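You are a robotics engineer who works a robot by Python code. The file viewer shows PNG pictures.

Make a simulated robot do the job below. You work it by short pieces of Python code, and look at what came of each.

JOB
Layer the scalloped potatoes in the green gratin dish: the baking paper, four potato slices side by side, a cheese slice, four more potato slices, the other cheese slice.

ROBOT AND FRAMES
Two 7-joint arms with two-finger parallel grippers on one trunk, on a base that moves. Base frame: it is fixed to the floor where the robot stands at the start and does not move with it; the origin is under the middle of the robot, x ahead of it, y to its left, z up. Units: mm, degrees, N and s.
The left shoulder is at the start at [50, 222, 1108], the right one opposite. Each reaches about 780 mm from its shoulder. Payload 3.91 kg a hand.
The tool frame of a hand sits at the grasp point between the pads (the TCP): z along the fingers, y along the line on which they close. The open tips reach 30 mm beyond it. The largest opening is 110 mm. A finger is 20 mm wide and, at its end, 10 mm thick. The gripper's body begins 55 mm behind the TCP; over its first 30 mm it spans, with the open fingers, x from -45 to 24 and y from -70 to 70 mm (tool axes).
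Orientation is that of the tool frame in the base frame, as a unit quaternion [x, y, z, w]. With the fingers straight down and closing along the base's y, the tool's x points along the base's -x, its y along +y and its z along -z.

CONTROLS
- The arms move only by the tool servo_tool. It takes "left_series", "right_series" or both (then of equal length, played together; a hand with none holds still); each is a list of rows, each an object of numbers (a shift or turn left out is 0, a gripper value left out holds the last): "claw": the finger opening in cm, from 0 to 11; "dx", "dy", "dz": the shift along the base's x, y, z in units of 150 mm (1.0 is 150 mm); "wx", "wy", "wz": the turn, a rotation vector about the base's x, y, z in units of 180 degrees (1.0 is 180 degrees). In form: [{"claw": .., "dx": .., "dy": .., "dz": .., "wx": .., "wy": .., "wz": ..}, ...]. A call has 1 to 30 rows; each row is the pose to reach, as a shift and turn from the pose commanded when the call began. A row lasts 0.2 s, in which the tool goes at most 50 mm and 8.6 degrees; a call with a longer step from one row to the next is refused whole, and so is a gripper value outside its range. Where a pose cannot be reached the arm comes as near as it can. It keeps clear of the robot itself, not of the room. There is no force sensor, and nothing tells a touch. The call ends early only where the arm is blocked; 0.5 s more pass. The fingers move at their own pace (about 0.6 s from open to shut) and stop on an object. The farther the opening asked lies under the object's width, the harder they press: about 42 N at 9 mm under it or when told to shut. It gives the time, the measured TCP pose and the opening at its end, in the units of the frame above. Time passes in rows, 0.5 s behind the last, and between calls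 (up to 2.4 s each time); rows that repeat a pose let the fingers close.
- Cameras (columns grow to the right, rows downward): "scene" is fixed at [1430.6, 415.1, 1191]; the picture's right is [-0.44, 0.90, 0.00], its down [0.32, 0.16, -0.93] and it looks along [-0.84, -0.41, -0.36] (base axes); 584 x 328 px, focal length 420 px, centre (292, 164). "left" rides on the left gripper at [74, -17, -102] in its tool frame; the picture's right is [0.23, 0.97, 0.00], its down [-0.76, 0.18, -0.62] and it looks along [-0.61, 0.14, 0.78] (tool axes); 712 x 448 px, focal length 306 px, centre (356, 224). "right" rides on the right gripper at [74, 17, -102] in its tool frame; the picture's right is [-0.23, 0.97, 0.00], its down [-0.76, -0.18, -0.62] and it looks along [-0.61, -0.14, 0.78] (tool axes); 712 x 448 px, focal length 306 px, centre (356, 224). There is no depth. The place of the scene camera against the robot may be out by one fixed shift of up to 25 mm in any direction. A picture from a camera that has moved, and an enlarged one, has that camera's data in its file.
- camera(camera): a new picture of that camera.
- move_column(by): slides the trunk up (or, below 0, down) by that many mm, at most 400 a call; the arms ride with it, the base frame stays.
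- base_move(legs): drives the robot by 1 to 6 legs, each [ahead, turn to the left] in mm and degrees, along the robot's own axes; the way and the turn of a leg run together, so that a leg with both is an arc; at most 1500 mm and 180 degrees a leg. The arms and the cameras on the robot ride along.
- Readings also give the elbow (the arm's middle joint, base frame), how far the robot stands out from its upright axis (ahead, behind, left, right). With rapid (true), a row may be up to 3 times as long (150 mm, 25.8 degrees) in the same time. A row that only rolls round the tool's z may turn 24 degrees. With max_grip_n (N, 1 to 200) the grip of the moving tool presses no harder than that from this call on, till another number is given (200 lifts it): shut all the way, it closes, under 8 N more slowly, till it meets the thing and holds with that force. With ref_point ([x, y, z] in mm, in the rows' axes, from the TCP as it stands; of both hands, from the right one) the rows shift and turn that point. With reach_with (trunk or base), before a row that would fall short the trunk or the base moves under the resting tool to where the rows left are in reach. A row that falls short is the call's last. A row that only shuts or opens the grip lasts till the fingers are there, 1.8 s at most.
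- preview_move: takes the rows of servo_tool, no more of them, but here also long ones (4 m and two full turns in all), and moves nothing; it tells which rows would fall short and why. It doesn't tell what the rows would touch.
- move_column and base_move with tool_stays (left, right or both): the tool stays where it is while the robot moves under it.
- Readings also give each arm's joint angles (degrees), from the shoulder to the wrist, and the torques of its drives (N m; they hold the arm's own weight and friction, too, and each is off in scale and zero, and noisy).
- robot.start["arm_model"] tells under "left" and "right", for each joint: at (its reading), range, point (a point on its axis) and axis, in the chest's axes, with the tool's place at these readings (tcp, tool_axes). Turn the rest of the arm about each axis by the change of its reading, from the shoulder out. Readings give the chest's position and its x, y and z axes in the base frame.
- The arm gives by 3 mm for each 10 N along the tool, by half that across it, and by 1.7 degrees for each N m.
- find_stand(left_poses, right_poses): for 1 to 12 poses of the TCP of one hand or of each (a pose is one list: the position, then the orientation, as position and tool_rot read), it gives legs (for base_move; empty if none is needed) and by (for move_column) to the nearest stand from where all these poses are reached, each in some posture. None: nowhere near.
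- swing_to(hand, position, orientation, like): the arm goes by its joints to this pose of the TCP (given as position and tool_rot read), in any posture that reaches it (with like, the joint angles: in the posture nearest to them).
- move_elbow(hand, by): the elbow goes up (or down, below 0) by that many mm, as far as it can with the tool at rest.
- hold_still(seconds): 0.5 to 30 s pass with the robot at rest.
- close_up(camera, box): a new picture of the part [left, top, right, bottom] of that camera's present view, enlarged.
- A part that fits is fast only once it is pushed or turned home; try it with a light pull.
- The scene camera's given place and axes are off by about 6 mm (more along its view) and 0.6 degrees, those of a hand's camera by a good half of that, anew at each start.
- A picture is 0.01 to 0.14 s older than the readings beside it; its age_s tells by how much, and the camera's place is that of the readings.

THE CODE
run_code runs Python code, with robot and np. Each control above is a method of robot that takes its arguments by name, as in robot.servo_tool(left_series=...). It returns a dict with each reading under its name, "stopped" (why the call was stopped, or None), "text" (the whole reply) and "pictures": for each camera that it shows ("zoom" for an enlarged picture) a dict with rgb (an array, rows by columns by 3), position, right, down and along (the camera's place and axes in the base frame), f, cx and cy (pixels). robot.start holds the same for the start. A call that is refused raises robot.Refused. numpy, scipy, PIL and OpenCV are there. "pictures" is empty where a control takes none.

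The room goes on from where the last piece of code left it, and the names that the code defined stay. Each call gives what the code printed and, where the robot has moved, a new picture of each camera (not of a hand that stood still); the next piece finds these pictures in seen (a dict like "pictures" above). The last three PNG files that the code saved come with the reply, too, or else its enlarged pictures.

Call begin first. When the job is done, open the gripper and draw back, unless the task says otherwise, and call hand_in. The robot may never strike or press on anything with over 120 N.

Request:
begin()

```text
The code runs in /workdir/runs/start0.
clock: 0.0
left_position: [361.0, 179.1, 1073.2]
left_tool_rot: [0.0, 1.0, 0.0, 0.0]
left_width: 110.1
left_joint angles: [107.4, 48.3, -79.1, 114.4, 111.2, -106.4, 70.4]
left_joint torques: [6.77, -1.23, 2.72, -1.15, 0.01, 0.03, -0.01]
left_elbow: [252.0, 431.2, 1172.9]
right_position: [390.2, -104.4, 1046.0]
right_tool_rot: [0.0, 1.0, 0.0, -0.001]
right_width: 109.8
right_joint angles: [88.9, 30.1, -63.5, 106.9, -82.9, 115.0, -101.9]
right_joint torques: [8.92, -0.52, 4.52, -1.02, 0.08, -0.01, -0.09]
right_elbow: [317.7, -356.5, 1115.0]
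trunk travel left (down, up): [-350.0, 132.0]
robot x, y, heading: [-1.6, -0.3, 0.3]
stands out: [434.0, 293.0, 495.0, 424.0]
chest position: [-0.1, -0.2, 1108.0]
chest axes: [[1.0, 0.0, 0.0], [0.0, 1.0, 0.0], [0.0, 0.0, 1.0]]
at 0 s; pictures: scene, right, left
```

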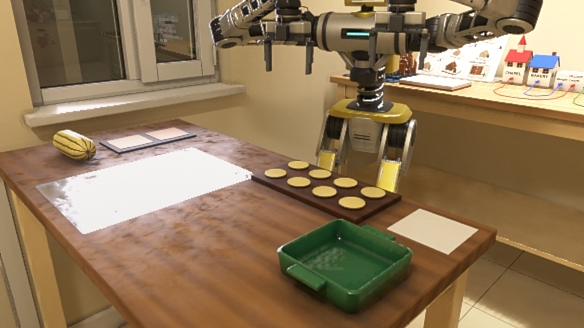

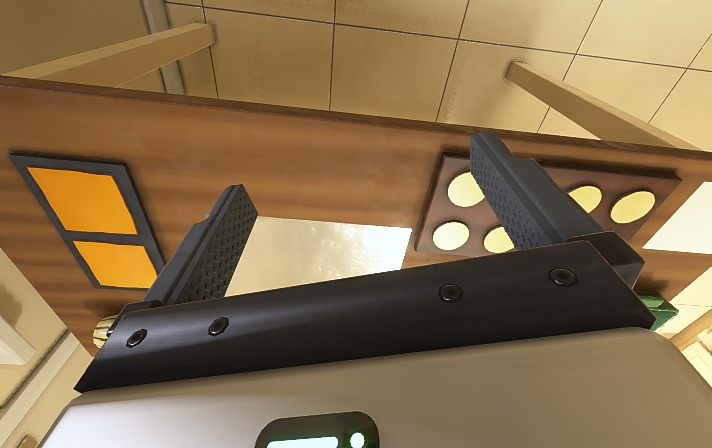

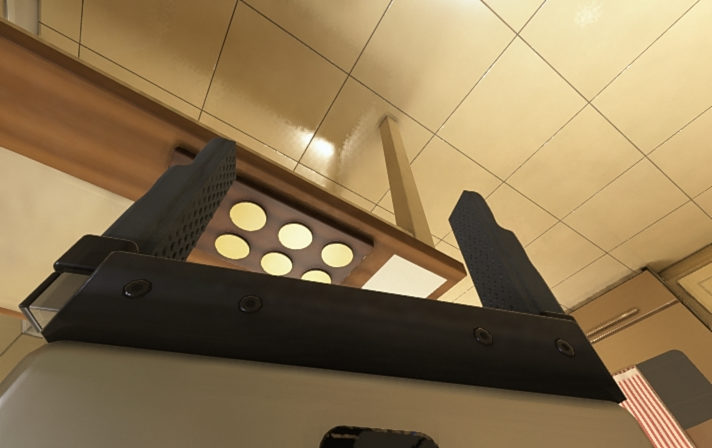

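```python
import json
print(robot.start.keys())
for k,v in robot.start['pictures'].items():
    print(k, {a:b for a,b in v.items() if a!='rgb'})
print(robot.start['arm_model'])
r=robot.close_up(camera='scene', box=[250,140,510,320])
r=robot.close_up(camera='scene', box=[30,100,290,250])
```

```text
dict_keys(['stopped', 'text', 'clock', 'left_position', 'left_tool_rot', 'left_width', 'left_joint angles', 'left_joint torques', 'left_elbow', 'right_position', 'right_tool_rot', 'right_width', 'right_joint angles', 'right_joint torques', 'right_elbow', 'trunk travel left (down, up)', 'robot x, y, heading', 'stands out', 'chest position', 'chest axes', 'pictures', 'arm_model'])
scene {'position': array([1430.6,  415.1, 1191. ]), 'right': array([-0.4407,  0.8977,  0.    ]), 'down': array([ 0.3217,  0.158 , -0.9336]), 'along': array([-0.838 , -0.4114, -0.3584]), 'f': 419.8, 'cx': 292.0, 'cy': 164.0, 'age_s': 0.077}
right {'position': array([ 315.6,  -87.6, 1147.8]), 'right': array([0.2262, 0.9741, 0.    ]), 'down': array([ 0.7613, -0.1767,  0.6239]), 'along': array([ 0.6077, -0.141 , -0.7816]), 'f': 306.2, 'cx': 356.0, 'cy': 224.0, 'age_s': 0.084}
left {'position': array([ 287.4,  161.9, 1176.5]), 'right': array([-2.268e-01,  9.739e-01, -6.000e-04]), 'down': array([0.7621, 0.1779, 0.6225]), 'along': array([ 0.6065,  0.1407, -0.7826]), 'f': 306.2, 'cx': 356.0, 'cy': 224.0, 'age_s': 0.087}
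{'left': {'at': [107.44, 48.31, -79.08, 114.42, 111.21, -106.39, 70.37], 'range': [[-66.0, 170.0], [-23.0, 147.0], [-147.0, 147.0], [2.0, 144.0], [-164.0, 164.0], [-115.0, 115.0], [-172.0, 172.0]], 'point': [[50.0, 157.8, 0.0], [50.0, 222.2, 0.0], [106.7, 288.9, 17.8], [251.7, 431.4, 67.3], [298.3, 356.3, 100.3], [361.6, 179.4, 155.6], [361.6, 179.4, 100.6]], 'axis': [[0.0, -1.0, 0.0], [-0.2997, 0.0, 0.954], [-0.6346, -0.7467, -0.1994], [0.4292, -0.126, -0.8944], [-0.3229, 0.9034, -0.2822], [-0.9417, -0.3366, 0.0001], [0.0001, 0.0001, 1.0]], 'slides': [False, False, False, False, False, False, False], 'tcp': [361.6, 179.4, -34.4], 'tool_axes': [[-1.0, -0.0006, 0.0001], [-0.0006, 1.0, -0.0001], [-0.0001, -0.0001, -1.0]]}, 'right': {'at': [88.92, 30.12, -63.52, 106.89, -82.92, 115.02, -101.89], 'range': [[-66.0, 170.0], [-23.0, 147.0], [-147.0, 147.0], [2.0, 144.0], [-164.0, 164.0], [-115.0, 115.0], [-172.0, 172.0]], 'point': [[50.0, -157.8, 0.0], [50.0, -222.2, 0.0], [127.2, -267.0, -1.5], [316.5, -356.1, 3.9], [352.9, -279.5, 45.1], [389.4, -105.8, 128.0], [389.4, -105.8, 73.0]], 'axis': [[0.0, -1.0, 0.0], [-0.0189, 0.0, -0.9998], [0.8648, -0.5018, -0.0163], [-0.2068, -0.3857, 0.8991], [0.1865, 0.8866, 0.4232], [-0.9786, 0.2057, 0.0003], [-0.0002, 0.0005, -1.0]], 'slides': [False, False, False, False, False, False, False], 'tcp': [389.4, -105.8, -62.0], 'tool_axes': [[-1.0, -0.0004, 0.0002], [-0.0004, 1.0, 0.0005], [-0.0002, 0.0005, -1.0]]}}
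at 0 s; pictures: 002_zoom.png, 003_zoom.png
```

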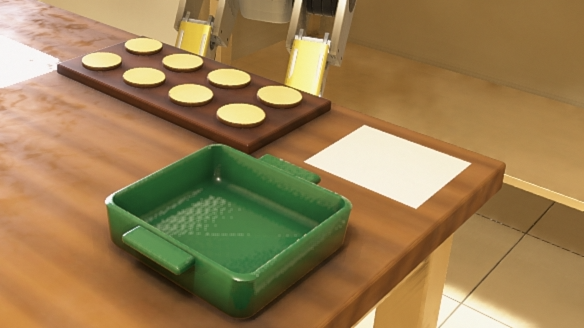

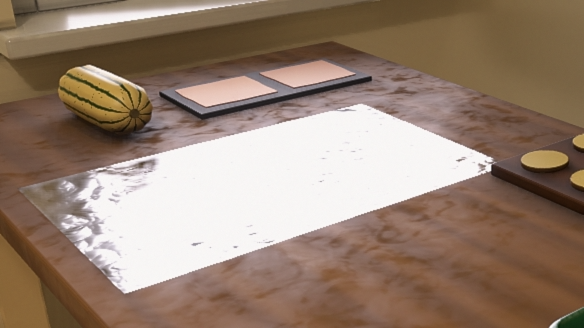

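```python
from scipy.spatial.transform import Rotation as R
import cv2
from PIL import Image
np.set_printoptions(precision=1, suppress=True, linewidth=150)
def ray(p,u,v):
    d=np.array(p['along'])+np.array(p['right'])*(u-p['cx'])/p['f']+np.array(p['down'])*(v-p['cy'])/p['f']
    return np.array(p['position'],float), d/np.linalg.norm(d)
def onz(p,u,v,z):
    o,d=ray(p,u,v); return o+d*(z-o[2])/d[2]
def tri(obs):
    A=np.zeros((3,3));b=np.zeros(3);rs=[]
    for p,u,v in obs:
        o,d=ray(p,u,v);M=np.eye(3)-np.outer(d,d);A+=M;b+=M@o;rs.append((o,M))
    x=np.linalg.solve(A,b)
    return x,[round(float(np.linalg.norm(M@(x-o))),1) for o,M in rs]
def proj(p,X):
    d=np.array(X,float)-np.array(p['position']);z=d@np.array(p['along'])
    return np.array([p['cx']+p['f']*(d@np.array(p['right']))/z,p['cy']+p['f']*(d@np.array(p['down']))/z])
P0=robot.start['pictures']
S,Lc,Rc=P0['scene'],P0['left'],P0['right']
print(tri([(S,298,164.5),(Lc,248,216),(Rc,466,189)]))
print(tri([(S,275,173),(Lc,232,246),(Rc,451,235)]))
print(tri([(S,373,192),(Lc,337,255),(Rc,633,207)]))
print(tri([(S,496,231),(Lc,466,266)]))
print(tri([(S,419,209),(Lc,394,254),(Rc,704,182)]))
print(tri([(S,477,229),(Lc,447,279)]))
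```

```text
(array([577.4,  29.1, 812.8]), [22.2, 40.7, 30.9])
(array([651.3,   5.3, 812.4]), [22.6, 38.4, 28.0])
(array([629.7, 212.9, 818.9]), [1.5, 4.1, 4.0])
(array([638.8, 452.3, 787.9]), [2.9, 2.9])
(array([625.4, 309.6, 798.5]), [1.3, 3.7, 3.9])
(array([666.9, 421.6, 799.9]), [0.3, 0.3])
at 0 s; pictures: none, as the robot has not moved
```

```python
print(tri([(S,298,164.5),(Rc,466,189)]))
print(tri([(S,275,173),(Rc,451,235)]))
print(tri([(S,320,174),(Lc,248,216)]))
print(tri([(S,346,182),(Lc,296,236),(Rc,583,198)]))
for n,u,v,z in [('tc',496,231,800),('tc2',180,120,800),('tc3',0,153,800),('paper',419,209,800),('paper',477,229,800),('paper',447,254,800),('paper',387,229,800),('dish',340,219,850),('dish',412,251,850),('dish',356,292,850),('dish',277,249,850),('ch',101,141,808),('ch',119,152,808),('ch',196,135,808),('ch',172,126,808),('foil',39,184,800),('foil',85,234,800),('foil',192,147,800),('foil',253,176,800),('board',252,174,815),('board',360,222,815),('board',402,196,815)]:
    print(n,onz(S,u,v,z))
```

```text
(array([550.2,   0.6, 816.1]), [1.0, 1.0])
(array([625.1, -22.2, 816.2]), [2.6, 2.6])
(array([585.7,  71. , 817.6]), [2.3, 2.3])
(array([601.9, 144.6, 818.8]), [2.6, 5.8, 6.4])
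tc [659.4 453.7 800. ]
tc2 [ 298.9 -586.5  800. ]
tc3 [ 798.5 -802.6  800. ]
paper [631.6 310.3 800. ]
paper [666.9 421.8 800. ]
paper [778.4 382.8 800. ]
paper [740.3 272.2 800. ]
dish [830.3 210.8 850. ]
dish [876.2 339.7 850. ]
dish [1002.6  295.1  850. ]
dish [959.  158.8 850. ]
ch [ 614.  -617.6  808. ]
ch [ 662.1 -492.3  808. ]
ch [ 440.9 -402.7  808. ]
ch [ 394.2 -539.   808. ]
foil [ 889.9 -501.9  800. ]
foil [ 999.3 -214.4  800. ]
foil [ 520.7 -355.3  800. ]
foil [630.6 -82.7 800. ]
board [651.9 -72.1 815. ]
board [763.3 226.7 815. ]
board [617.5 271.4 815. ]
at 0 s; pictures: none, as the robot has not moved
```

```python
r=robot.close_up(camera='scene', box=[260,20,520,220])
def qdown(yaw):
    return list((R.from_euler('z',yaw,degrees=True)*R.from_quat([0,1,0,0])).as_quat())
print(robot.find_stand(left_poses=[[917,251,840]+qdown(-19),[704,347,830]+qdown(-19),[550,0,850]+qdown(-19),[917,251,950]+qdown(-19)]))
r=robot.close_up(camera='right', box=[0,120,240,320])
r=robot.close_up(camera='scene', box=[370,190,500,270])
```

```text
{'stopped': None, 'text': 'legs: [[0.0, 21.8], [403.9, 0.0], [0.0, -36.8]]\nby: 0.0', 'legs': [[0.0, 21.8], [403.9, 0.0], [0.0, -36.8]], 'by': 0.0, 'pictures': {}}
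at 0 s; pictures: scene, 004_zoom.png, 006_zoom.png, 007_zoom.png
```

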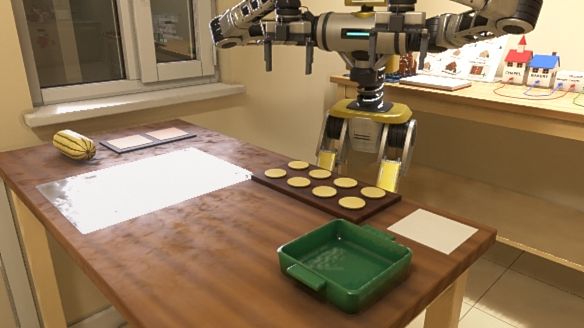

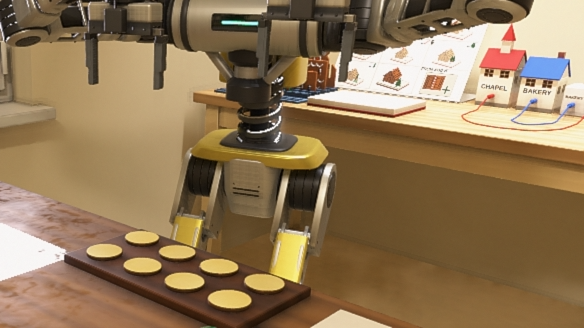

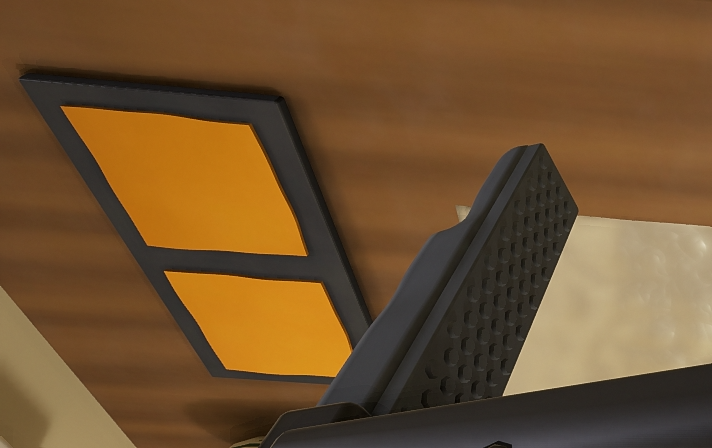

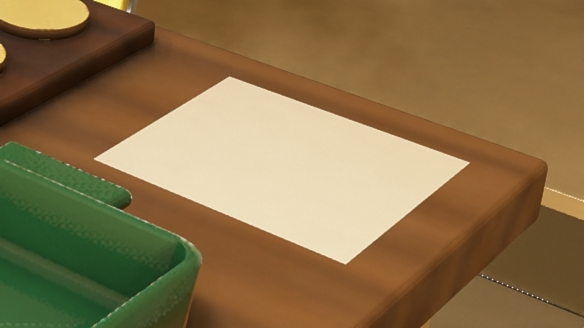

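```python
last=dict(robot.start)
cmd={h:(np.array(last[h+'_position'],float),R.from_quat(last[h+'_tool_rot'])) for h in('left','right')}
def upd(r):
    for k,v in r.items():
        if k not in('pictures',): last[k]=v
    return r
def meas(h): return np.array(last[h+'_position'],float),R.from_quat(last[h+'_tool_rot'])
def sync(h=None):
    for k in ([h] if h else ['left','right']): cmd[k]=meas(k)
def Rdown(yaw): return R.from_euler('z',yaw,degrees=True)*R.from_quat([0,1,0,0])
def mkrow(h,p,q,claw=None):
    p0,q0=cmd[h]; d=(np.array(p)-p0)/150; w=(q*q0.inv()).as_rotvec()/np.pi
    row=dict(dx=d[0],dy=d[1],dz=d[2],wx=w[0],wy=w[1],wz=w[2]); row={k:float(v) for k,v in row.items()}
    if claw is not None: row['claw']=float(claw)/10
    return row
def st(h):
    p,q=meas(h)
    print(h,'pos',p,'cmd',cmd[h][0],'roterr %.2f'%np.degrees((q*cmd[h][1].inv()).magnitude()),'w',last[h+'_width'],'j',last[h+'_joint angles'],'tq',last[h+'_joint torques'],'chest',last['chest position'],'t',last['clock'])
def play(h,poses,quiet=False,**kw):
    # poses: list of (p,q,claw)
    for i in range(0,len(poses),30):
        ch=poses[i:i+30]
        r=upd(robot.servo_tool(**{h+'_series':[mkrow(h,*x) for x in ch]},**kw))
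        cmd[h]=(np.array(ch[-1][0],float),ch[-1][1])
        if r['stopped']:
            print('STOPPED',r['stopped']); print(r['text']); sync(h); return r
    if not quiet: st(h)
    return r
def seg(p0,q0,p1,q1,step=35,astep=7,claw=None,claw0=None,n=None):
    p0=np.array(p0,float);p1=np.array(p1,float);w=(q1*q0.inv()).as_rotvec()
    if n is None: n=max(1,int(np.ceil(max(np.linalg.norm(p1-p0)/step,np.degrees(np.linalg.norm(w))/astep))))
    return [(p0+(p1-p0)*t,R.from_rotvec(w*t)*q0,(claw if claw0 is None else claw0+(claw-claw0)*t)) for t in np.arange(1,n+1)/n]
def go(h,p=None,q=None,claw=None,step=35,astep=7,hold=0,quiet=False,**kw):
    p0,q0=cmd[h]
    p=p0 if p is None else np.array(p,float); q=q0 if q is None else q
    ps=seg(p0,q0,p,q,step,astep,claw); ps+= [ps[-1]]*hold
    return play(h,ps,quiet,**kw)
def prev(h,p,q):
    r=robot.preview_move(**{h+'_series':[mkrow(h,*x) for x in seg(*cmd[h],p,q,n=8)]}); print(r['text'])
q=R.from_euler('y',32,degrees=True)*Rdown(0)
prev('left',[400,179,1073],q)
r=go('left',[400,179,1073],q)
print(r['text'])
```

```text
every row is in reach
left pos [ 400.2  179.5 1073.1] cmd [ 400.  179. 1073.] roterr 0.16 w 110.1 j [113.8, 33.9, -102.6, 81.3, 134.3, -115.3, 52.5] tq [8.42, -1.09, 3.11, -0.92, 0.42, -0.28, 0.02] chest [-0.2, -0.1, 1107.8] t 1.5
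clock: 1.5
left_position: [400.2, 179.5, 1073.1]
left_tool_rot: [0.0, 0.961, 0.0, -0.277]
left_width: 110.1
left_joint angles: [113.8, 33.9, -102.6, 81.3, 134.3, -115.3, 52.5]
left_joint torques: [8.42, -1.09, 3.11, -0.92, 0.42, -0.28, 0.02]
left_elbow: [288.1, 373.8, 1208.1]
right_position: [390.1, -104.1, 1046.1]
right_tool_rot: [0.0, 1.0, 0.0, -0.001]
right_width: 109.8
right_joint angles: [89.0, 30.1, -63.5, 106.9, -82.9, 115.0, -101.9]
right_joint torques: [8.7, -0.1, 4.65, -0.89, 0.1, -0.03, -0.09]
right_elbow: [317.7, -356.5, 1115.0]
left joints allow a turn about the tool's z of: [220.0, -140.0]
trunk travel left (down, up): [-350.0, 132.0]
robot x, y, heading: [-1.6, -0.3, 0.3]
stands out: [560.0, 293.0, 441.0, 423.0]
chest position: [-0.2, -0.1, 1107.8]
chest axes: [[1.0, 0.0, 0.0001], [0.0, 1.0, -0.0001], [-0.0001, 0.0001, 1.0]]
at 2 s; pictures: scene, left
```

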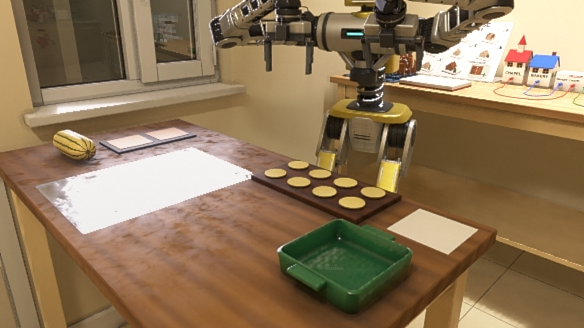

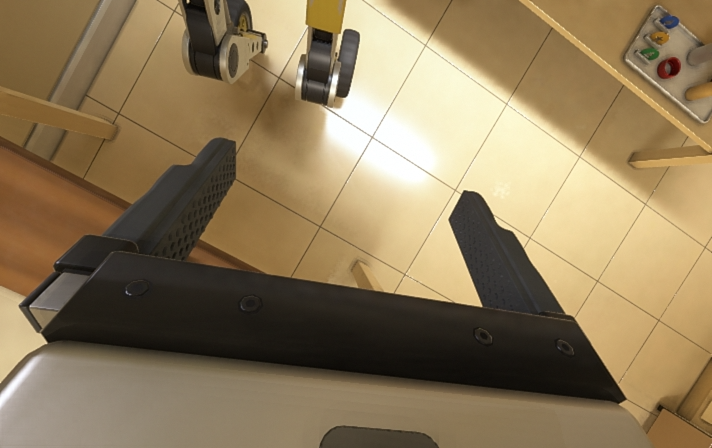

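```python
p=seen['left']
for z in (350,450,550,650): print(z,onz(p,318,105,z),onz(p,205,80,z))
print('wheel',onz(p,343,97,120),onz(p,350,30,120))
print('legs',onz(p,357,262,0),onz(p,115,131,0),onz(p,632,158,0), onz(Lc,388,120,0), onz(Rc,213,35,0), onz(Rc,511,70,0))
print('edge',onz(p,0,140,800),onz(p,262,272,800),onz(Lc,0,20,800),onz(Lc,466,266,800),onz(Rc,0,75,800),onz(Rc,711,153,800))
print('back table',onz(p,520,0,850),onz(p,711,155,850))
for X in ([0,110,800],[150,110,500],[200,110,500],[100,110,600]): print(X,proj(S,X))
```

```text
350 [181.5 120.8 350. ] [ 185.5 -165.5  350. ]
450 [206.3 125.7 450. ] [ 209.8 -126.9  450. ]
550 [231.  130.6 550. ] [234.  -88.2 550. ]
650 [255.7 135.6 650. ] [258.3 -49.6 650. ]
wheel [ 80.1 186.7 120. ] [-133.9  168.9  120. ]
legs [659.4 366.1   0. ] [ 340.4 -570.     0. ] [   8.6 1458.9    0. ] [670.8 377.4   0. ] [ 347.2 -566.6    0. ] [671.2 374.5   0. ]
edge [ 410.1 -196.7  800. ] [514.2 110.2 800. ] [ 401.4 -187.4  800. ] [627.3 439.9 800. ] [ 307.3 -468.2  800. ] [576.  298.9 800. ]
back table [142.3 345.2 850. ] [252.5 651.7 850. ]
[0, 110, 800] [394.2 122.9]
[150, 110, 500] [376.3 217.7]
[200, 110, 500] [372.2 224.1]
[100, 110, 600] [382.3 185.8]
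at 2 s; pictures: none, as the robot has not moved
```

```python
go('left',[361,179,1073],Rdown(0))
r=upd(robot.base_move(legs=[[0,34.5],[338,0],[0,-54.2]])); print(r['text']); sync()
```

```text
left pos [ 361.1  179.5 1073.5] cmd [ 361.  179. 1073.] roterr 0.34 w 110.1 j [124.4, 48.6, -99.2, 114.6, 117.1, -95.9, 65.6] tq [6.21, -2.6, 2.81, -2.08, 0.13, -0.03, -0.04] chest [-0.1, -0.2, 1107.6] t 3.0
clock: 9.3
left_position: [675.5, 238.4, 1073.7]
left_tool_rot: [0.171, 0.985, -0.001, 0.001]
left_width: 110.1
left_joint angles: [124.2, 48.5, -99.1, 114.3, 117.2, -96.1, 65.5]
left_joint torques: [6.43, -1.88, 2.77, -1.7, 0.0, 0.11, -0.03]
left_elbow: [635.8, 520.5, 1223.0]
right_position: [606.5, -40.7, 1046.1]
right_tool_rot: [0.171, 0.985, 0.0, 0.0]
right_width: 109.8
right_joint angles: [89.0, 30.1, -63.5, 106.9, -82.9, 115.0, -101.8]
right_joint torques: [9.29, -0.92, 4.46, -1.07, 0.06, 0.07, -0.04]
right_elbow: [454.4, -251.4, 1110.5]
trunk travel left (down, up): [-350.0, 133.0]
robot x, y, heading: [276.5, 193.8, -19.7]
stands out: [434.0, 293.0, 495.0, 423.0]
chest position: [275.0, 191.3, 1107.2]
chest axes: [[0.9415, -0.337, 0.0], [0.337, 0.9415, -0.0003], [0.0001, 0.0003, 1.0]]
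at 9 s; pictures: scene, right, left
```

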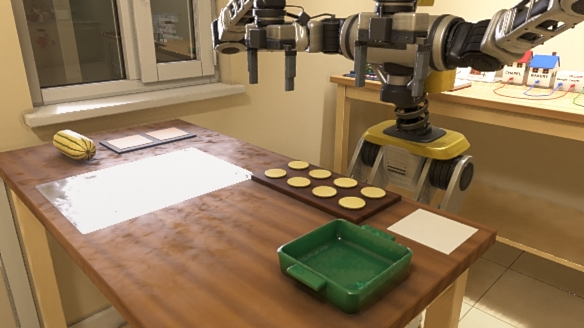

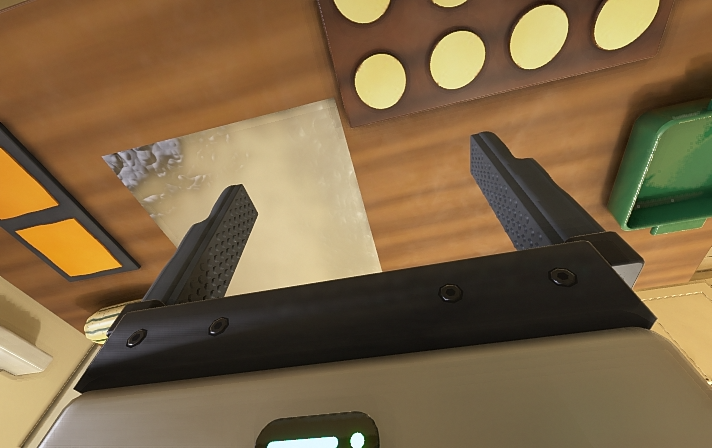

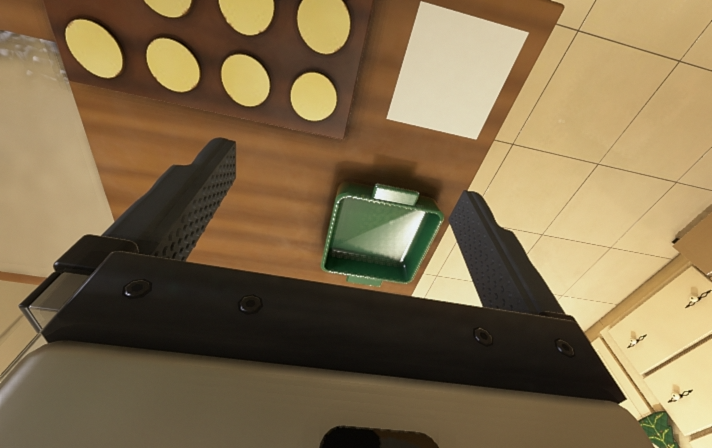

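```python
HD=-19.7
eu=np.array([np.cos(np.radians(HD)),np.sin(np.radians(HD)),0]); ev=np.array([-eu[1],eu[0],0]); ez=np.array([0,0,1.])
O=np.array([275.,191.3,0])
def W(u,v,z): return O+eu*u+ev*v+ez*z
def U(X): X=np.array(X,float)-O; return np.array([X@eu,X@ev,X[2]])
def snap(c='left'): return robot.camera(camera=c)['pictures'][c]
def save(p,n,box=None,s=1):
    im=Image.fromarray(np.array(p['rgb'],np.uint8))
    if box: im=im.crop(box)
    if s!=1: im=im.resize((int(im.width*s),int(im.height*s)),Image.LANCZOS)
    im.save(n+'.png')
V={}
V['a']=seen['left']; V['ra']=seen['right']
print(U(cmd['left'][0]),U(cmd['right'][0]))
go('left',W(340,300,980),Rdown(HD)); V['b']=snap(); save(V['b'],'b')
go('left',W(480,280,980),Rdown(HD)); V['c']=snap(); save(V['c'],'c')
```

```text
[ 361.2  179.3 1073.7] [ 390.3 -106.7 1046.1]
left pos [696.6 357.6 979.9] cmd [696.2 359.1 980. ] roterr 0.16 w 110.1 j [115.4, 75.3, -104.7, 124.9, 100.8, -94.4, 49.1] tq [5.07, -3.6, 2.85, -0.77, 0.03, -0.06, 0.02] chest [275.0, 190.9, 1107.2] t 10.7
left pos [821.8 291.7 979.4] cmd [821.3 293.1 980. ] roterr 0.00 w 110.1 j [109.5, 51.1, -105.9, 90.7, 102.2, -89.5, 37.8] tq [8.5, -1.73, 3.41, -0.65, -0.12, 0.16, 0.04] chest [275.6, 189.9, 1106.1] t 12.1
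at 12 s; pictures: scene, left, b.png, c.png
```

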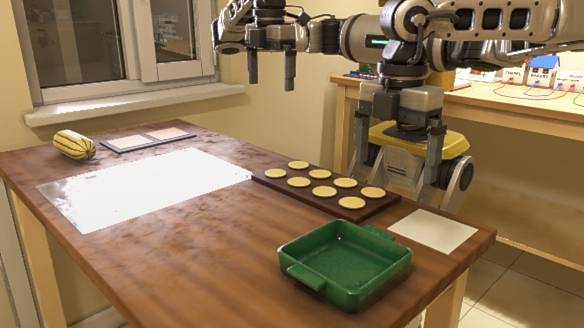

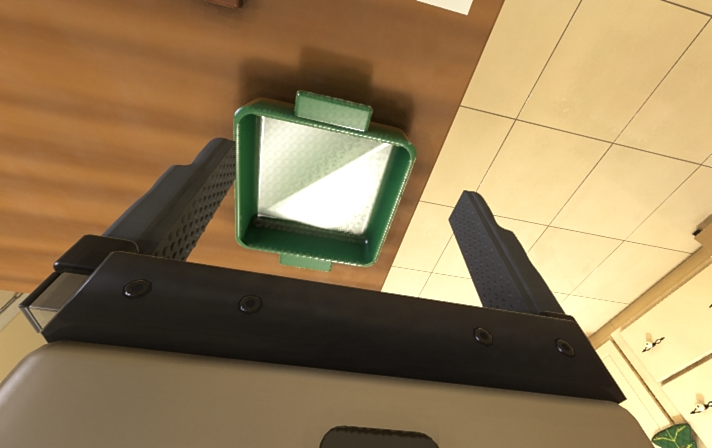

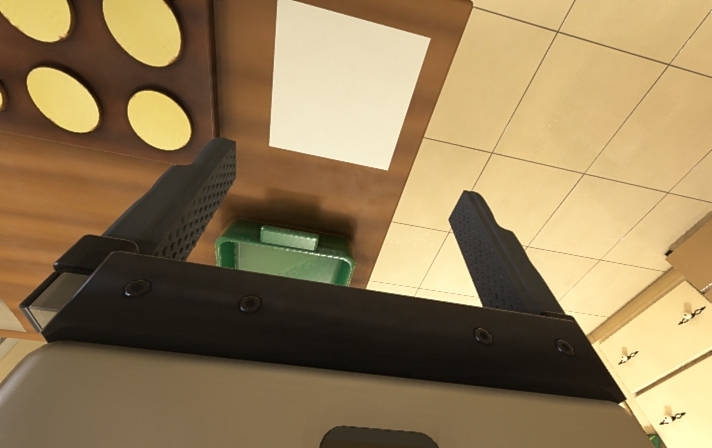

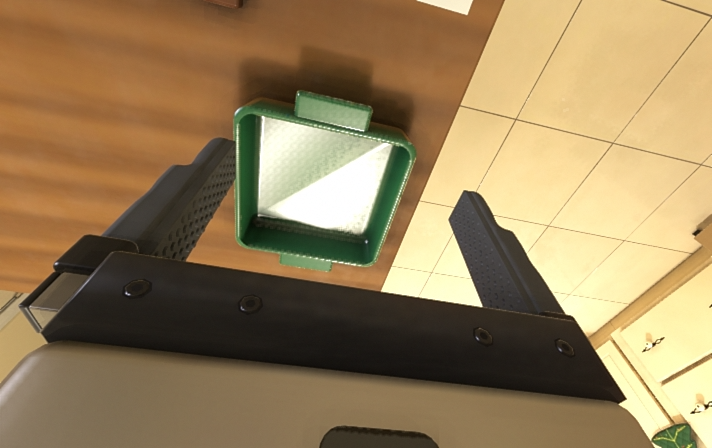

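```python
def T(n,obs):
    x,e=tri(obs); print(n,U(x),e); return U(x)
a,b,c=V['a'],V['b'],V['c']
T('p far left',[(a,477,139),(b,387.5,170),(c,467,14.5)])
T('p far right',[(a,387,119),(b,269.5,146)])
T('p near left',[(a,529,32.5),(b,431,38.5)])
T('p near right',[(a,421,1),(b,278,-2)])
T('pot',[(a,314,96),(b,159.5,120),(V['ra'],629,15)])
T('pot',[(a,314,96),(b,159.5,120)])
T('handle a',[(a,376,184),(b,262,226),(c,297,91)])
T('handle b',[(a,419,193),(b,319,234),(c,373,107)])
T('tcorner',[(a,564,5),(b,473,0)])
for n,(u,v) in dict(fl=(477,139),fr=(387,119),nl=(529,32.5),nr=(421,1)).items(): print(n,U(onz(a,u,v,800)))
print(U(onz(S,447,254,800)),U(onz(S,387,229,800)),U(onz(S,477,229,800)),U(onz(S,419,209,800)))
# fingertip pixel check
p,q=meas('left')
for y in (-55,55):
  for x in (-10,10): print(x,y,proj(c,p+q.apply([x,y,30])))
r=robot.close_up(camera='left',box=[200,70,460,290])
r=robot.close_up(camera='left',box=[150,120,290,220])
r=robot.close_up(camera='left',box=[410,170,550,270])
```

```text
p far left [408.8 349.9 799.6] [1.0, 0.8, 0.6]
p far right [411.7 229.9 796.4] [0.0, 0.0]
p near left [289.9 353.5 787. ] [0.1, 0.1]
p near right [290.6 229.1 793.9] [0.1, 0.1]
pot [396.1 140.1 820.1] [1.9, 1.2, 2.6]
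pot [398.7 139.1 817. ] [0.1, 0.1]
handle a [482.8 234.  835. ] [0.6, 0.7, 0.4]
handle b [482.5 293.5 833.1] [1.7, 0.4, 1.3]
tcorner [258.9 377.2 782.3] [0.9, 0.9]
fl [408.9 348.7 800. ]
fr [410.5 229.2 800. ]
nl [289.9 347.1 800. ]
nr [290.5 228.  800. ]
[409.3 350.  800. ] [410.8 233.  800. ] [291.2 349.1 800. ] [295.7 232.3 800. ]
-10 -55 [238.6 170.7]
10 -55 [238.4 131.6]
-10 55 [450.  212.1]
10 55 [466.7 180.3]
at 12 s; pictures: 020_zoom.png, 021_zoom.png, 022_zoom.png
```

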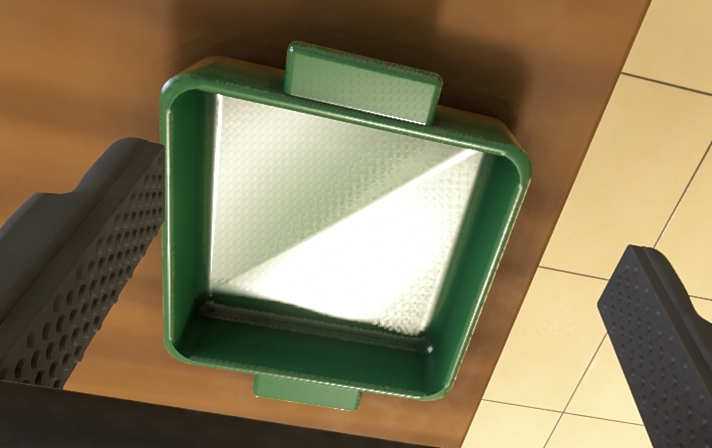

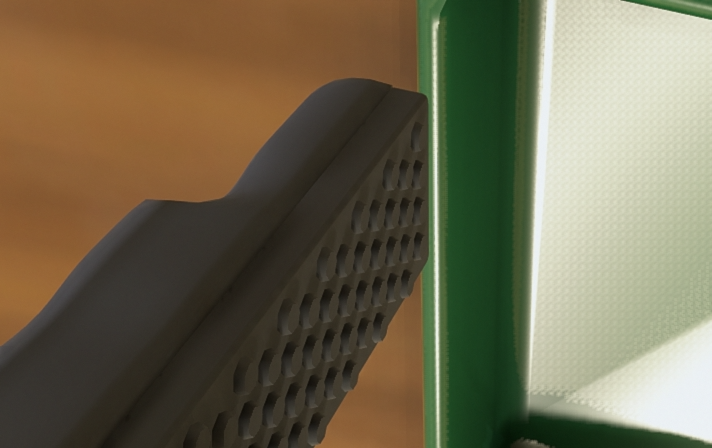

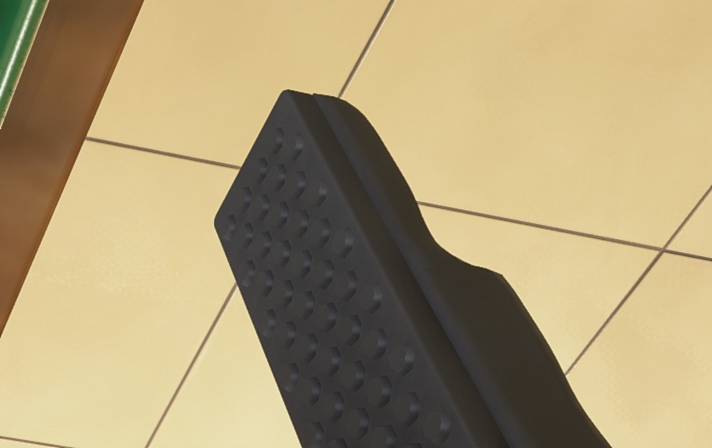

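```python
import datetime
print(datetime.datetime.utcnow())
CAL=[]
def shot(h='left'):
    p=snap(h); p['tcp']=meas(h); return p
def Rt(yaw,tilt=0): # tilt>0: fingers lean toward the camera side (camera looks more straight down)
    return Rdown(HD+yaw)*R.from_euler('y',tilt,degrees=True)
for (u,v,z,yaw,tilt) in [(320,280,960,0,0),(340,230,950,50,0),(350,250,940,95,0),(330,330,950,-50,0),(300,290,900,0,0),(350,290,980,0,18)]:
    r=go('left',W(u,v,z),Rt(yaw,tilt),hold=1)
    CAL.append(shot())
im=np.vstack([np.hstack([CAL[i]['rgb'],CAL[i+1]['rgb']]) for i in (0,2,4)]); Image.fromarray(im).save('m.png')
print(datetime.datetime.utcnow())
```

```text
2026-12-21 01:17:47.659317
left pos [674.2 347.5 960.2] cmd [670.7 347.  960. ] roterr 0.25 w 110.1 j [113.0, 75.3, -105.6, 130.6, 98.5, -91.3, 54.6] tq [4.37, -3.16, 2.64, -0.7, 0.08, -0.07, -0.06] chest [275.5, 190.3, 1107.6] t 13.5
left pos [674.4 291.6 949.8] cmd [672.6 293.2 950. ] roterr 0.18 w 110.1 j [114.2, 62.3, -109.8, 128.0, 99.7, -84.8, 113.3] tq [5.43, -1.95, 2.72, -1.02, -0.16, 0.19, -0.05] chest [275.5, 191.4, 1105.7] t 15.6
left pos [690.5 308.6 939.5] cmd [688.8 308.7 940. ] roterr 0.50 w 110.1 j [111.4, 65.5, -110.6, 125.6, 96.8, -83.9, 153.0] tq [5.4, -2.03, 2.73, -0.15, -0.15, 0.2, 0.01] chest [275.2, 191.0, 1112.1] t 17.4
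left pos [698.3 389.1 950.3] cmd [696.9 390.7 950. ] roterr 0.36 w 110.1 j [107.0, 82.3, -102.4, 126.1, 94.4, -92.1, -6.4] tq [4.53, -2.19, 2.96, 0.1, 0.0, -0.03, 0.04] chest [274.8, 190.6, 1113.3] t 21.9
left pos [656.5 362.  898.6] cmd [655.2 363.2 900. ] roterr 0.28 w 110.1 j [99.3, 80.3, -106.4, 134.8, 86.2, -83.7, 54.4] tq [4.47, -0.9, 2.8, 0.67, 0.12, -0.06, -0.07] chest [275.8, 190.8, 1116.5] t 24.0
left pos [703.3 344.8 978.4] cmd [702.3 346.3 980. ] roterr 0.24 w 110.1 j [104.6, 64.1, -99.5, 109.9, 110.5, -104.0, 47.2] tq [5.96, -1.29, 3.03, -0.14, 0.18, -0.13, 0.03] chest [275.7, 190.8, 1116.5] t 25.3
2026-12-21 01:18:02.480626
at 25 s; pictures: scene, left, m.png
```

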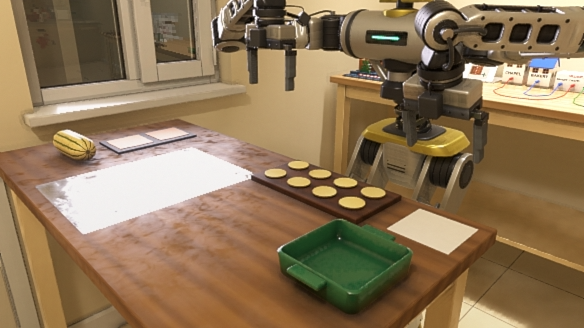

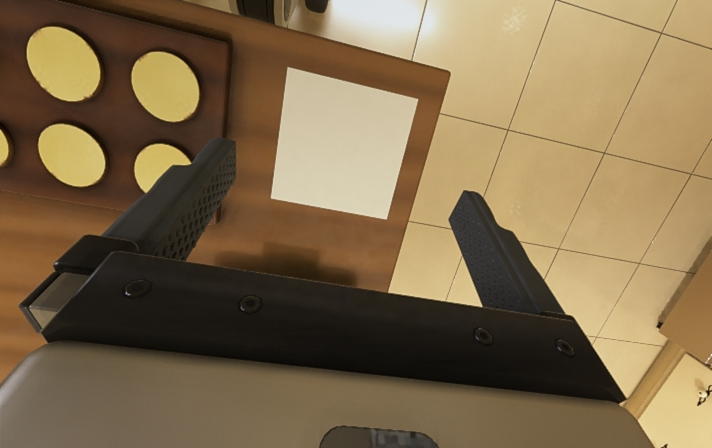

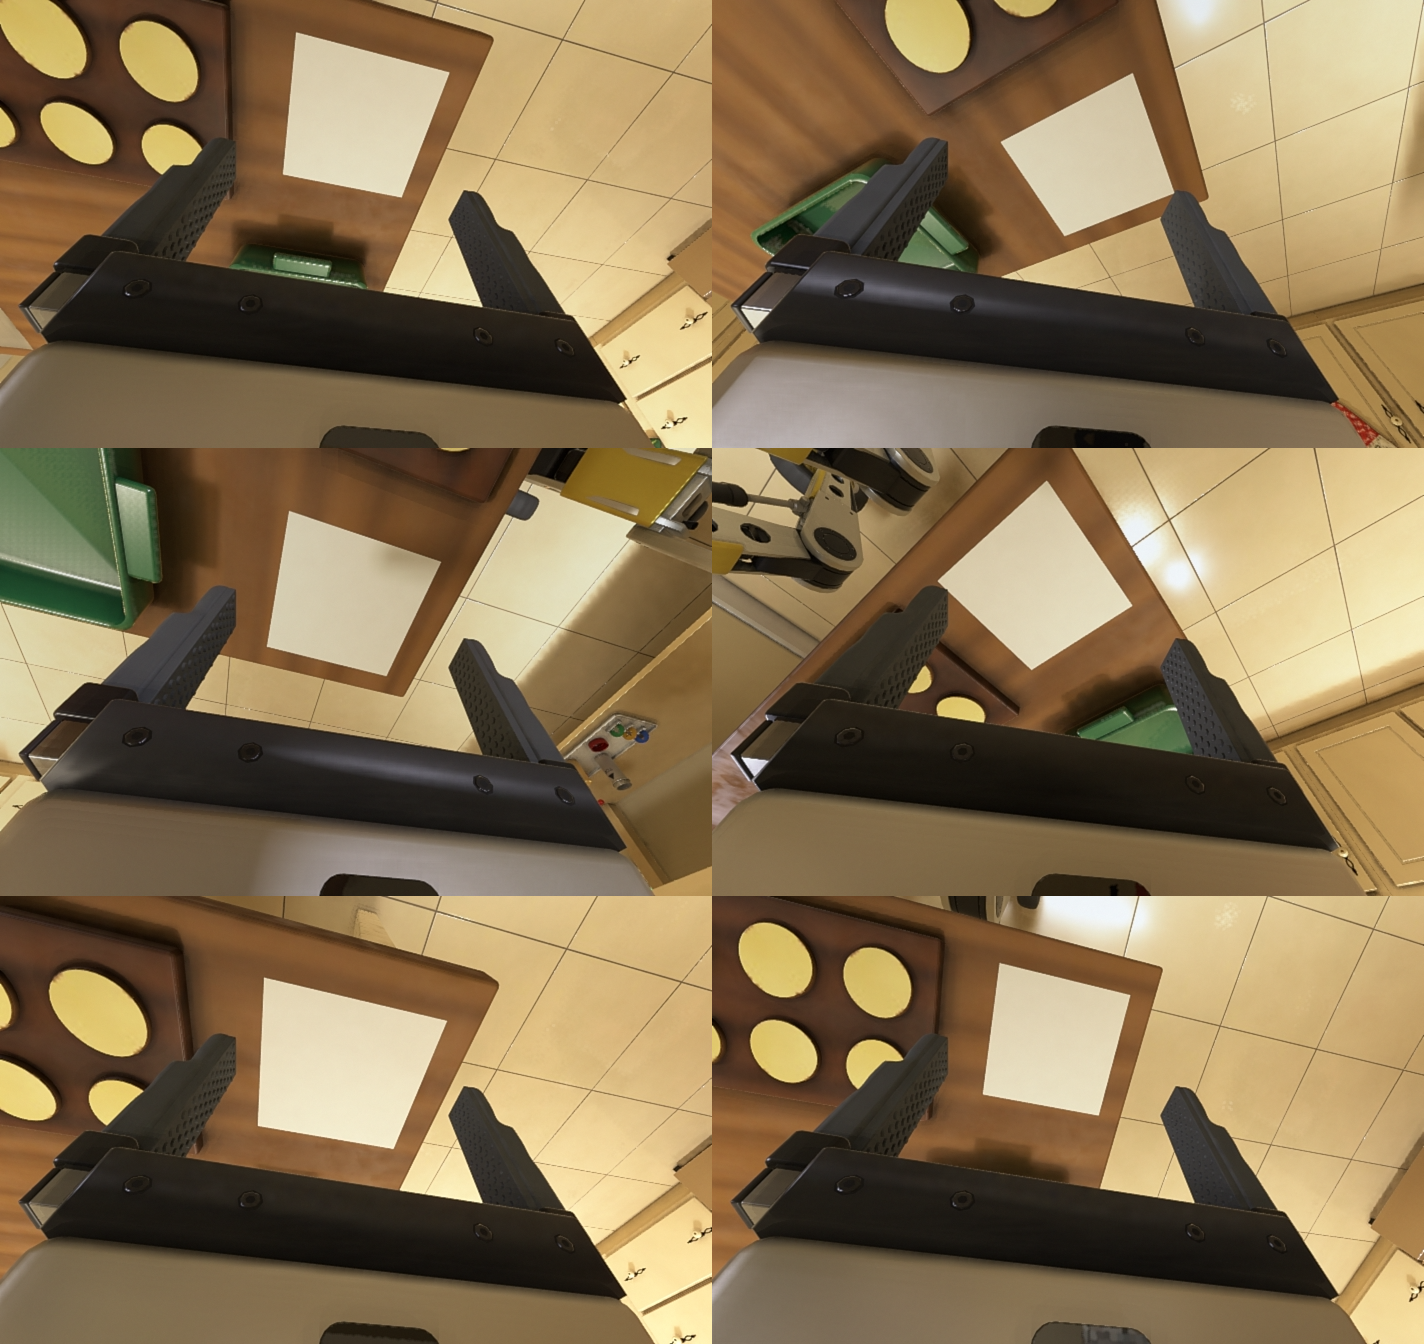

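```python
from scipy.optimize import least_squares
from scipy.ndimage import map_coordinates
def edgefit(img,a,b,half=5,n=40,lo=.15,hi=.85):
    a=np.array(a,float);b=np.array(b,float);d=(b-a)/np.linalg.norm(b-a);nn=np.array([-d[1],d[0]]);pts=[]
    s=np.arange(-half,half+.01,.25)
    for t in np.linspace(lo,hi,n):
        c=a+(b-a)*t;xy=c[None]+s[:,None]*nn[None]
        v=map_coordinates(img,[xy[:,1],xy[:,0]],order=1,mode='nearest');g=np.abs(np.gradient(v));k=g.argmax()
        w=g*(np.abs(s-s[k])<1.6); pts.append(c+nn*(w@s)/w.sum())
    pts=np.array(pts);l=cv2.fitLine(pts.astype(np.float32),cv2.DIST_HUBER,0,.01,.01).ravel()
    return l
def isect(l1,l2):
    t=np.linalg.solve(np.array([[l1[0],-l2[0]],[l1[1],-l2[1]]]),l2[2:]-l1[2:]);return l1[2:]+l1[:2]*t[0]
def quad(p,cs,ch=2,half=8):
    img=np.array(p['rgb'],float)[:,:,ch]
    for it in range(2):
        ls=[edgefit(img,cs[i],cs[(i+1)%4],half if it==0 else 3) for i in range(4)]
        cs=[isect(ls[i-1],ls[i]) for i in range(4)]
    return np.array(cs)+0.5
PC=[W(290,229,798),W(290,349,798),W(410,349,798),W(410,229,798)]
views=CAL+[V['a'],V['b']]
obs=[quad(p,[proj(p,X) for X in PC]) for p in views]
for o,p in zip(obs,views): print((o-np.array([proj(p,X) for X in PC])).ravel())
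def corr(p,x):
    B=np.array([p['right'],p['down'],p['along']]).T
    B2=B@R.from_rotvec(np.radians(x[3:6])).as_matrix()
    q=dict(p); q['position']=np.array(p['position'])+B@x[:3]; q['right'],q['down'],q['along']=B2.T; return q
tipobs=[((10,-55),(235.8,141.2)),((-10,-55),(235.8,178)),((10,55),(464.4,190.1)),((-10,55),(448.5,219.6))]
def res(x,usetip):
    r=[]
    for o,p in zip(obs,views):
        q=corr(p,x)
        for i in range(4): r+=list(proj(q,[x[6+2*i],x[7+2*i],x[14]])-o[i])
    if usetip:
        for p in CAL:
            q=corr(p,x);tp,tq=p['tcp']
            for (xx,yy),uv in tipobs: r+=list((proj(q,tp+tq.apply([xx*x[16],yy,x[15]]))-uv)*.3)
    r+=list(x[:3]/3.)+list(x[3:6]/.35)+[(x[15]-30)/2,(x[16]-1)/.1]
    return np.array(r)
x0=np.r_[np.zeros(6),np.array(PC)[:,:2].ravel(),798,30,1]
for ut in (0,1):
    s=least_squares(res,x0,args=(ut,));x=s.x
    print(np.round(x[:6],2).tolist(),x[14:].tolist(),np.sqrt(np.mean(s.fun**2)),[U([x[6+2*i],x[7+2*i],0])[:2] for i in range(4)])
    print(s.fun[:64].reshape(8,8))
for p in CAL:
    tp,tq=p['tcp'];print(tq.inv().apply(p['position']-tp),np.round(tq.inv().apply(p['along']),4).tolist())
```

```text
[-1.3 -2.5  0.9 -2.5  0.8 -0.2 -0.8  0.1]
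[3.5 6.6 3.1 5.1 2.9 5.2 3.5 6.1]
[ 2.7  8.9  3.4  6.8  4.2  8.5  4.3 11.9]
[-7.6  0.2 -7.4 -2.  -4.2 -0.  -4.9  1.5]
[ 0.7 -1.4  3.5 -1.1  2.4  1.6  0.4  1.7]
[-0.9 -0.5 -0.2 -1.   0.5  0.1 -0.5  0.6]
[-1.1  0.2 -0.4 -0.3  0.2  0.6 -0.6  1. ]
[ 0.9 -1.   2.7 -1.1  2.2  0.9  0.8  1.1]
[-0.32, -3.6, -1.12, 0.26, 0.55, 0.05] [797.8214127051592, 30.0, 1.0] 0.7135092055664864 [array([284.4, 229.8]), array([283.3, 350.4]), array([404.1, 351.5]), array([405.1, 230.7])]
[[ 1.1  1.4  0.7  1.3  0.5  0.9  0.6  1.1]
 [ 0.8 -1.7  0.7 -1.4  0.4 -0.9  0.1 -1. ]
 [-0.2  1.3 -0.5  0.6 -0.6  0.5  0.1  0.5]
 [ 0.5 -0.1  0.6 -0.5  0.4 -0.6  0.5 -0.5]
 [-0.9  0.2 -0.9 -0.4 -0.6 -0.7 -0.6 -0.1]
 [ 0.5 -0.1  0.6 -0.1  0.4 -0.1  0.4  0.1]
 [ 0.5  0.2  0.4  0.3  0.   0.3  0.2  0.3]
 [-1.3 -0.2 -1.3 -0.3 -1.1 -0.4 -1.1 -0.1]]
[-0.02, -2.3, 0.21, 0.49, 0.48, 0.09] [798.5430869086185, 30.07988306435254, 0.961197246210412] 0.6513355243269959 [array([284.8, 230.3]), array([283.9, 350.3]), array([403.9, 351.1]), array([404.7, 231.1])]
[[ 1.1  1.4  0.6  1.2  0.4  0.9  0.6  1. ]
 [ 0.7 -1.7  0.7 -1.2  0.5 -0.7  0.2 -1. ]
 [-0.5  1.1 -0.7  0.8 -0.9  0.4 -0.2  0.3]
 [ 0.5 -0.2  0.6 -0.7  0.2 -0.6  0.4 -0.5]
 [-1.1 -0.  -1.  -0.5 -0.7 -0.4 -0.8  0. ]
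 [ 0.5 -0.1  0.5 -0.1  0.4 -0.1  0.5 -0. ]
 [ 0.9  0.4  0.6  0.4  0.3  0.2  0.7  0.2]
 [-1.4 -0.3 -1.6 -0.4 -1.2 -0.5 -1.2 -0.3]]
[  73.6  -17.9 -101.4] [-0.6045, 0.143, 0.7836]
[  73.1  -16.3 -100.9] [-0.6085, 0.1403, 0.7811]
[  74.6  -17.  -101.6] [-0.6074, 0.1417, 0.7817]
[  74.4  -17.3 -101.5] [-0.6066, 0.1419, 0.7822]
[  73.5  -15.4 -102.4] [-0.6083, 0.1416, 0.781]
[  73.6  -16.1 -102.3] [-0.6077, 0.1413, 0.7815]
at 25 s; pictures: none, as the robot has not moved
```

```python
CX={'left':x[:6].copy(),'right':np.zeros(6)}
def shot(h='left'):
    p=corr(snap(h),CX[h]); p['tcp']=meas(h); return p
def zoom(box,h='left'):
    p=robot.close_up(camera=h,box=box)['pictures']['zoom']
    return corr(p,CX[h]) if h in CX else p
def mosaic(ps,name='m',cols=2):
    ims=[np.array(p['rgb'] if isinstance(p,dict) else p,np.uint8) for p in ps]
    H=max(i.shape[0] for i in ims);Wd=max(i.shape[1] for i in ims)
    ims=[np.pad(i,((0,H-i.shape[0]),(0,Wd-i.shape[1]),(0,0))) for i in ims]
    while len(ims)%cols: ims.append(np.zeros_like(ims[0]))
    Image.fromarray(np.vstack([np.hstack(ims[i:i+cols]) for i in range(0,len(ims),cols)])).save(name+'.png')
def ortho(p,uc,vc,z,half=110,s=3,grid=20):
    # top view: up = +u (away from robot), right = -v
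    n=int(2*half*s); jj,ii=np.meshgrid(np.arange(n),np.arange(n))
    uu=uc+half-(ii+.5)/s; vv=vc+half-(jj+.5)/s
    X=O+uu[...,None]*eu+vv[...,None]*ev+z*ez-np.array(p['position'])
    zz=X@np.array(p['along'])
    mx=p['cx']+p['f']*(X@np.array(p['right']))/zz-.5; my=p['cy']+p['f']*(X@np.array(p['down']))/zz-.5
    im=cv2.remap(np.array(p['rgb'],np.uint8),mx.astype(np.float32),my.astype(np.float32),cv2.INTER_CUBIC)
    if grid:
        for g in range(int(np.ceil((uc-half)/grid))*grid,int(uc+half),grid):
            y=int((uc+half-g)*s); cv2.line(im,(0,y),(12,y),(0,255,255),1); cv2.putText(im,str(g),(14,y+4),0,.38,(0,255,255),1)
            for g2 in range(int(np.ceil((vc-half)/grid))*grid,int(vc+half),grid):
                cv2.circle(im,(int((vc+half-g2)*s),y),1,(0,120,255),-1)
        for g in range(int(np.ceil((vc-half)/grid))*grid,int(vc+half),grid):
            xx=int((vc+half-g)*s); cv2.line(im,(xx,0),(xx,12),(0,255,255),1); cv2.putText(im,str(g),(xx-12,24),0,.38,(0,255,255),1)
    return im
D=[]
for (u,v,z,yaw,tilt) in [(530,263,940,0,0),(570,265,930,0,15),(570,230,930,80,0),(560,290,930,-70,0)]:
    r=go('left',W(u,v,z),Rt(yaw,tilt),hold=1); D.append(shot())
mosaic(D,'m')
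mosaic([ortho(p,572,263,838) for p in D],'o')
```

```text
left pos [865.2 258.8 939.2] cmd [862.6 260.2 940. ] roterr 0.26 w 110.1 j [96.8, 42.0, -99.5, 76.3, 96.2, -86.8, 33.7] tq [9.62, -0.36, 3.27, -0.21, -0.15, 0.14, 0.04] chest [275.5, 189.5, 1120.8] t 27.1
left pos [902.1 246.5 929.3] cmd [901.  248.6 930. ] roterr 0.31 w 110.1 j [92.0, 20.9, -99.6, 34.3, 101.7, -101.3, 13.2] tq [10.52, -0.41, 1.6, -0.84, 0.19, -0.39, -0.05] chest [275.6, 189.4, 1120.8] t 28.4
left pos [891.  216.  931.8] cmd [889.2 215.7 930. ] roterr 0.24 w 110.1 j [95.7, 31.1, -101.5, 62.3, 98.5, -84.7, 110.5] tq [10.5, -0.01, 3.03, -0.42, -0.03, 0.14, -0.06] chest [275.1, 190.1, 1123.2] t 31.2
left pos [901.2 274.1 928.7] cmd [900.  275.6 930. ] roterr 0.34 w 110.1 j [94.1, 39.3, -98.2, 65.2, 95.1, -86.2, -44.8] tq [9.7, -0.03, 3.0, -0.18, -0.08, -0.03, 0.04] chest [275.1, 190.1, 1123.3] t 36.1
at 36 s; pictures: scene, left, m.png, o.png
```

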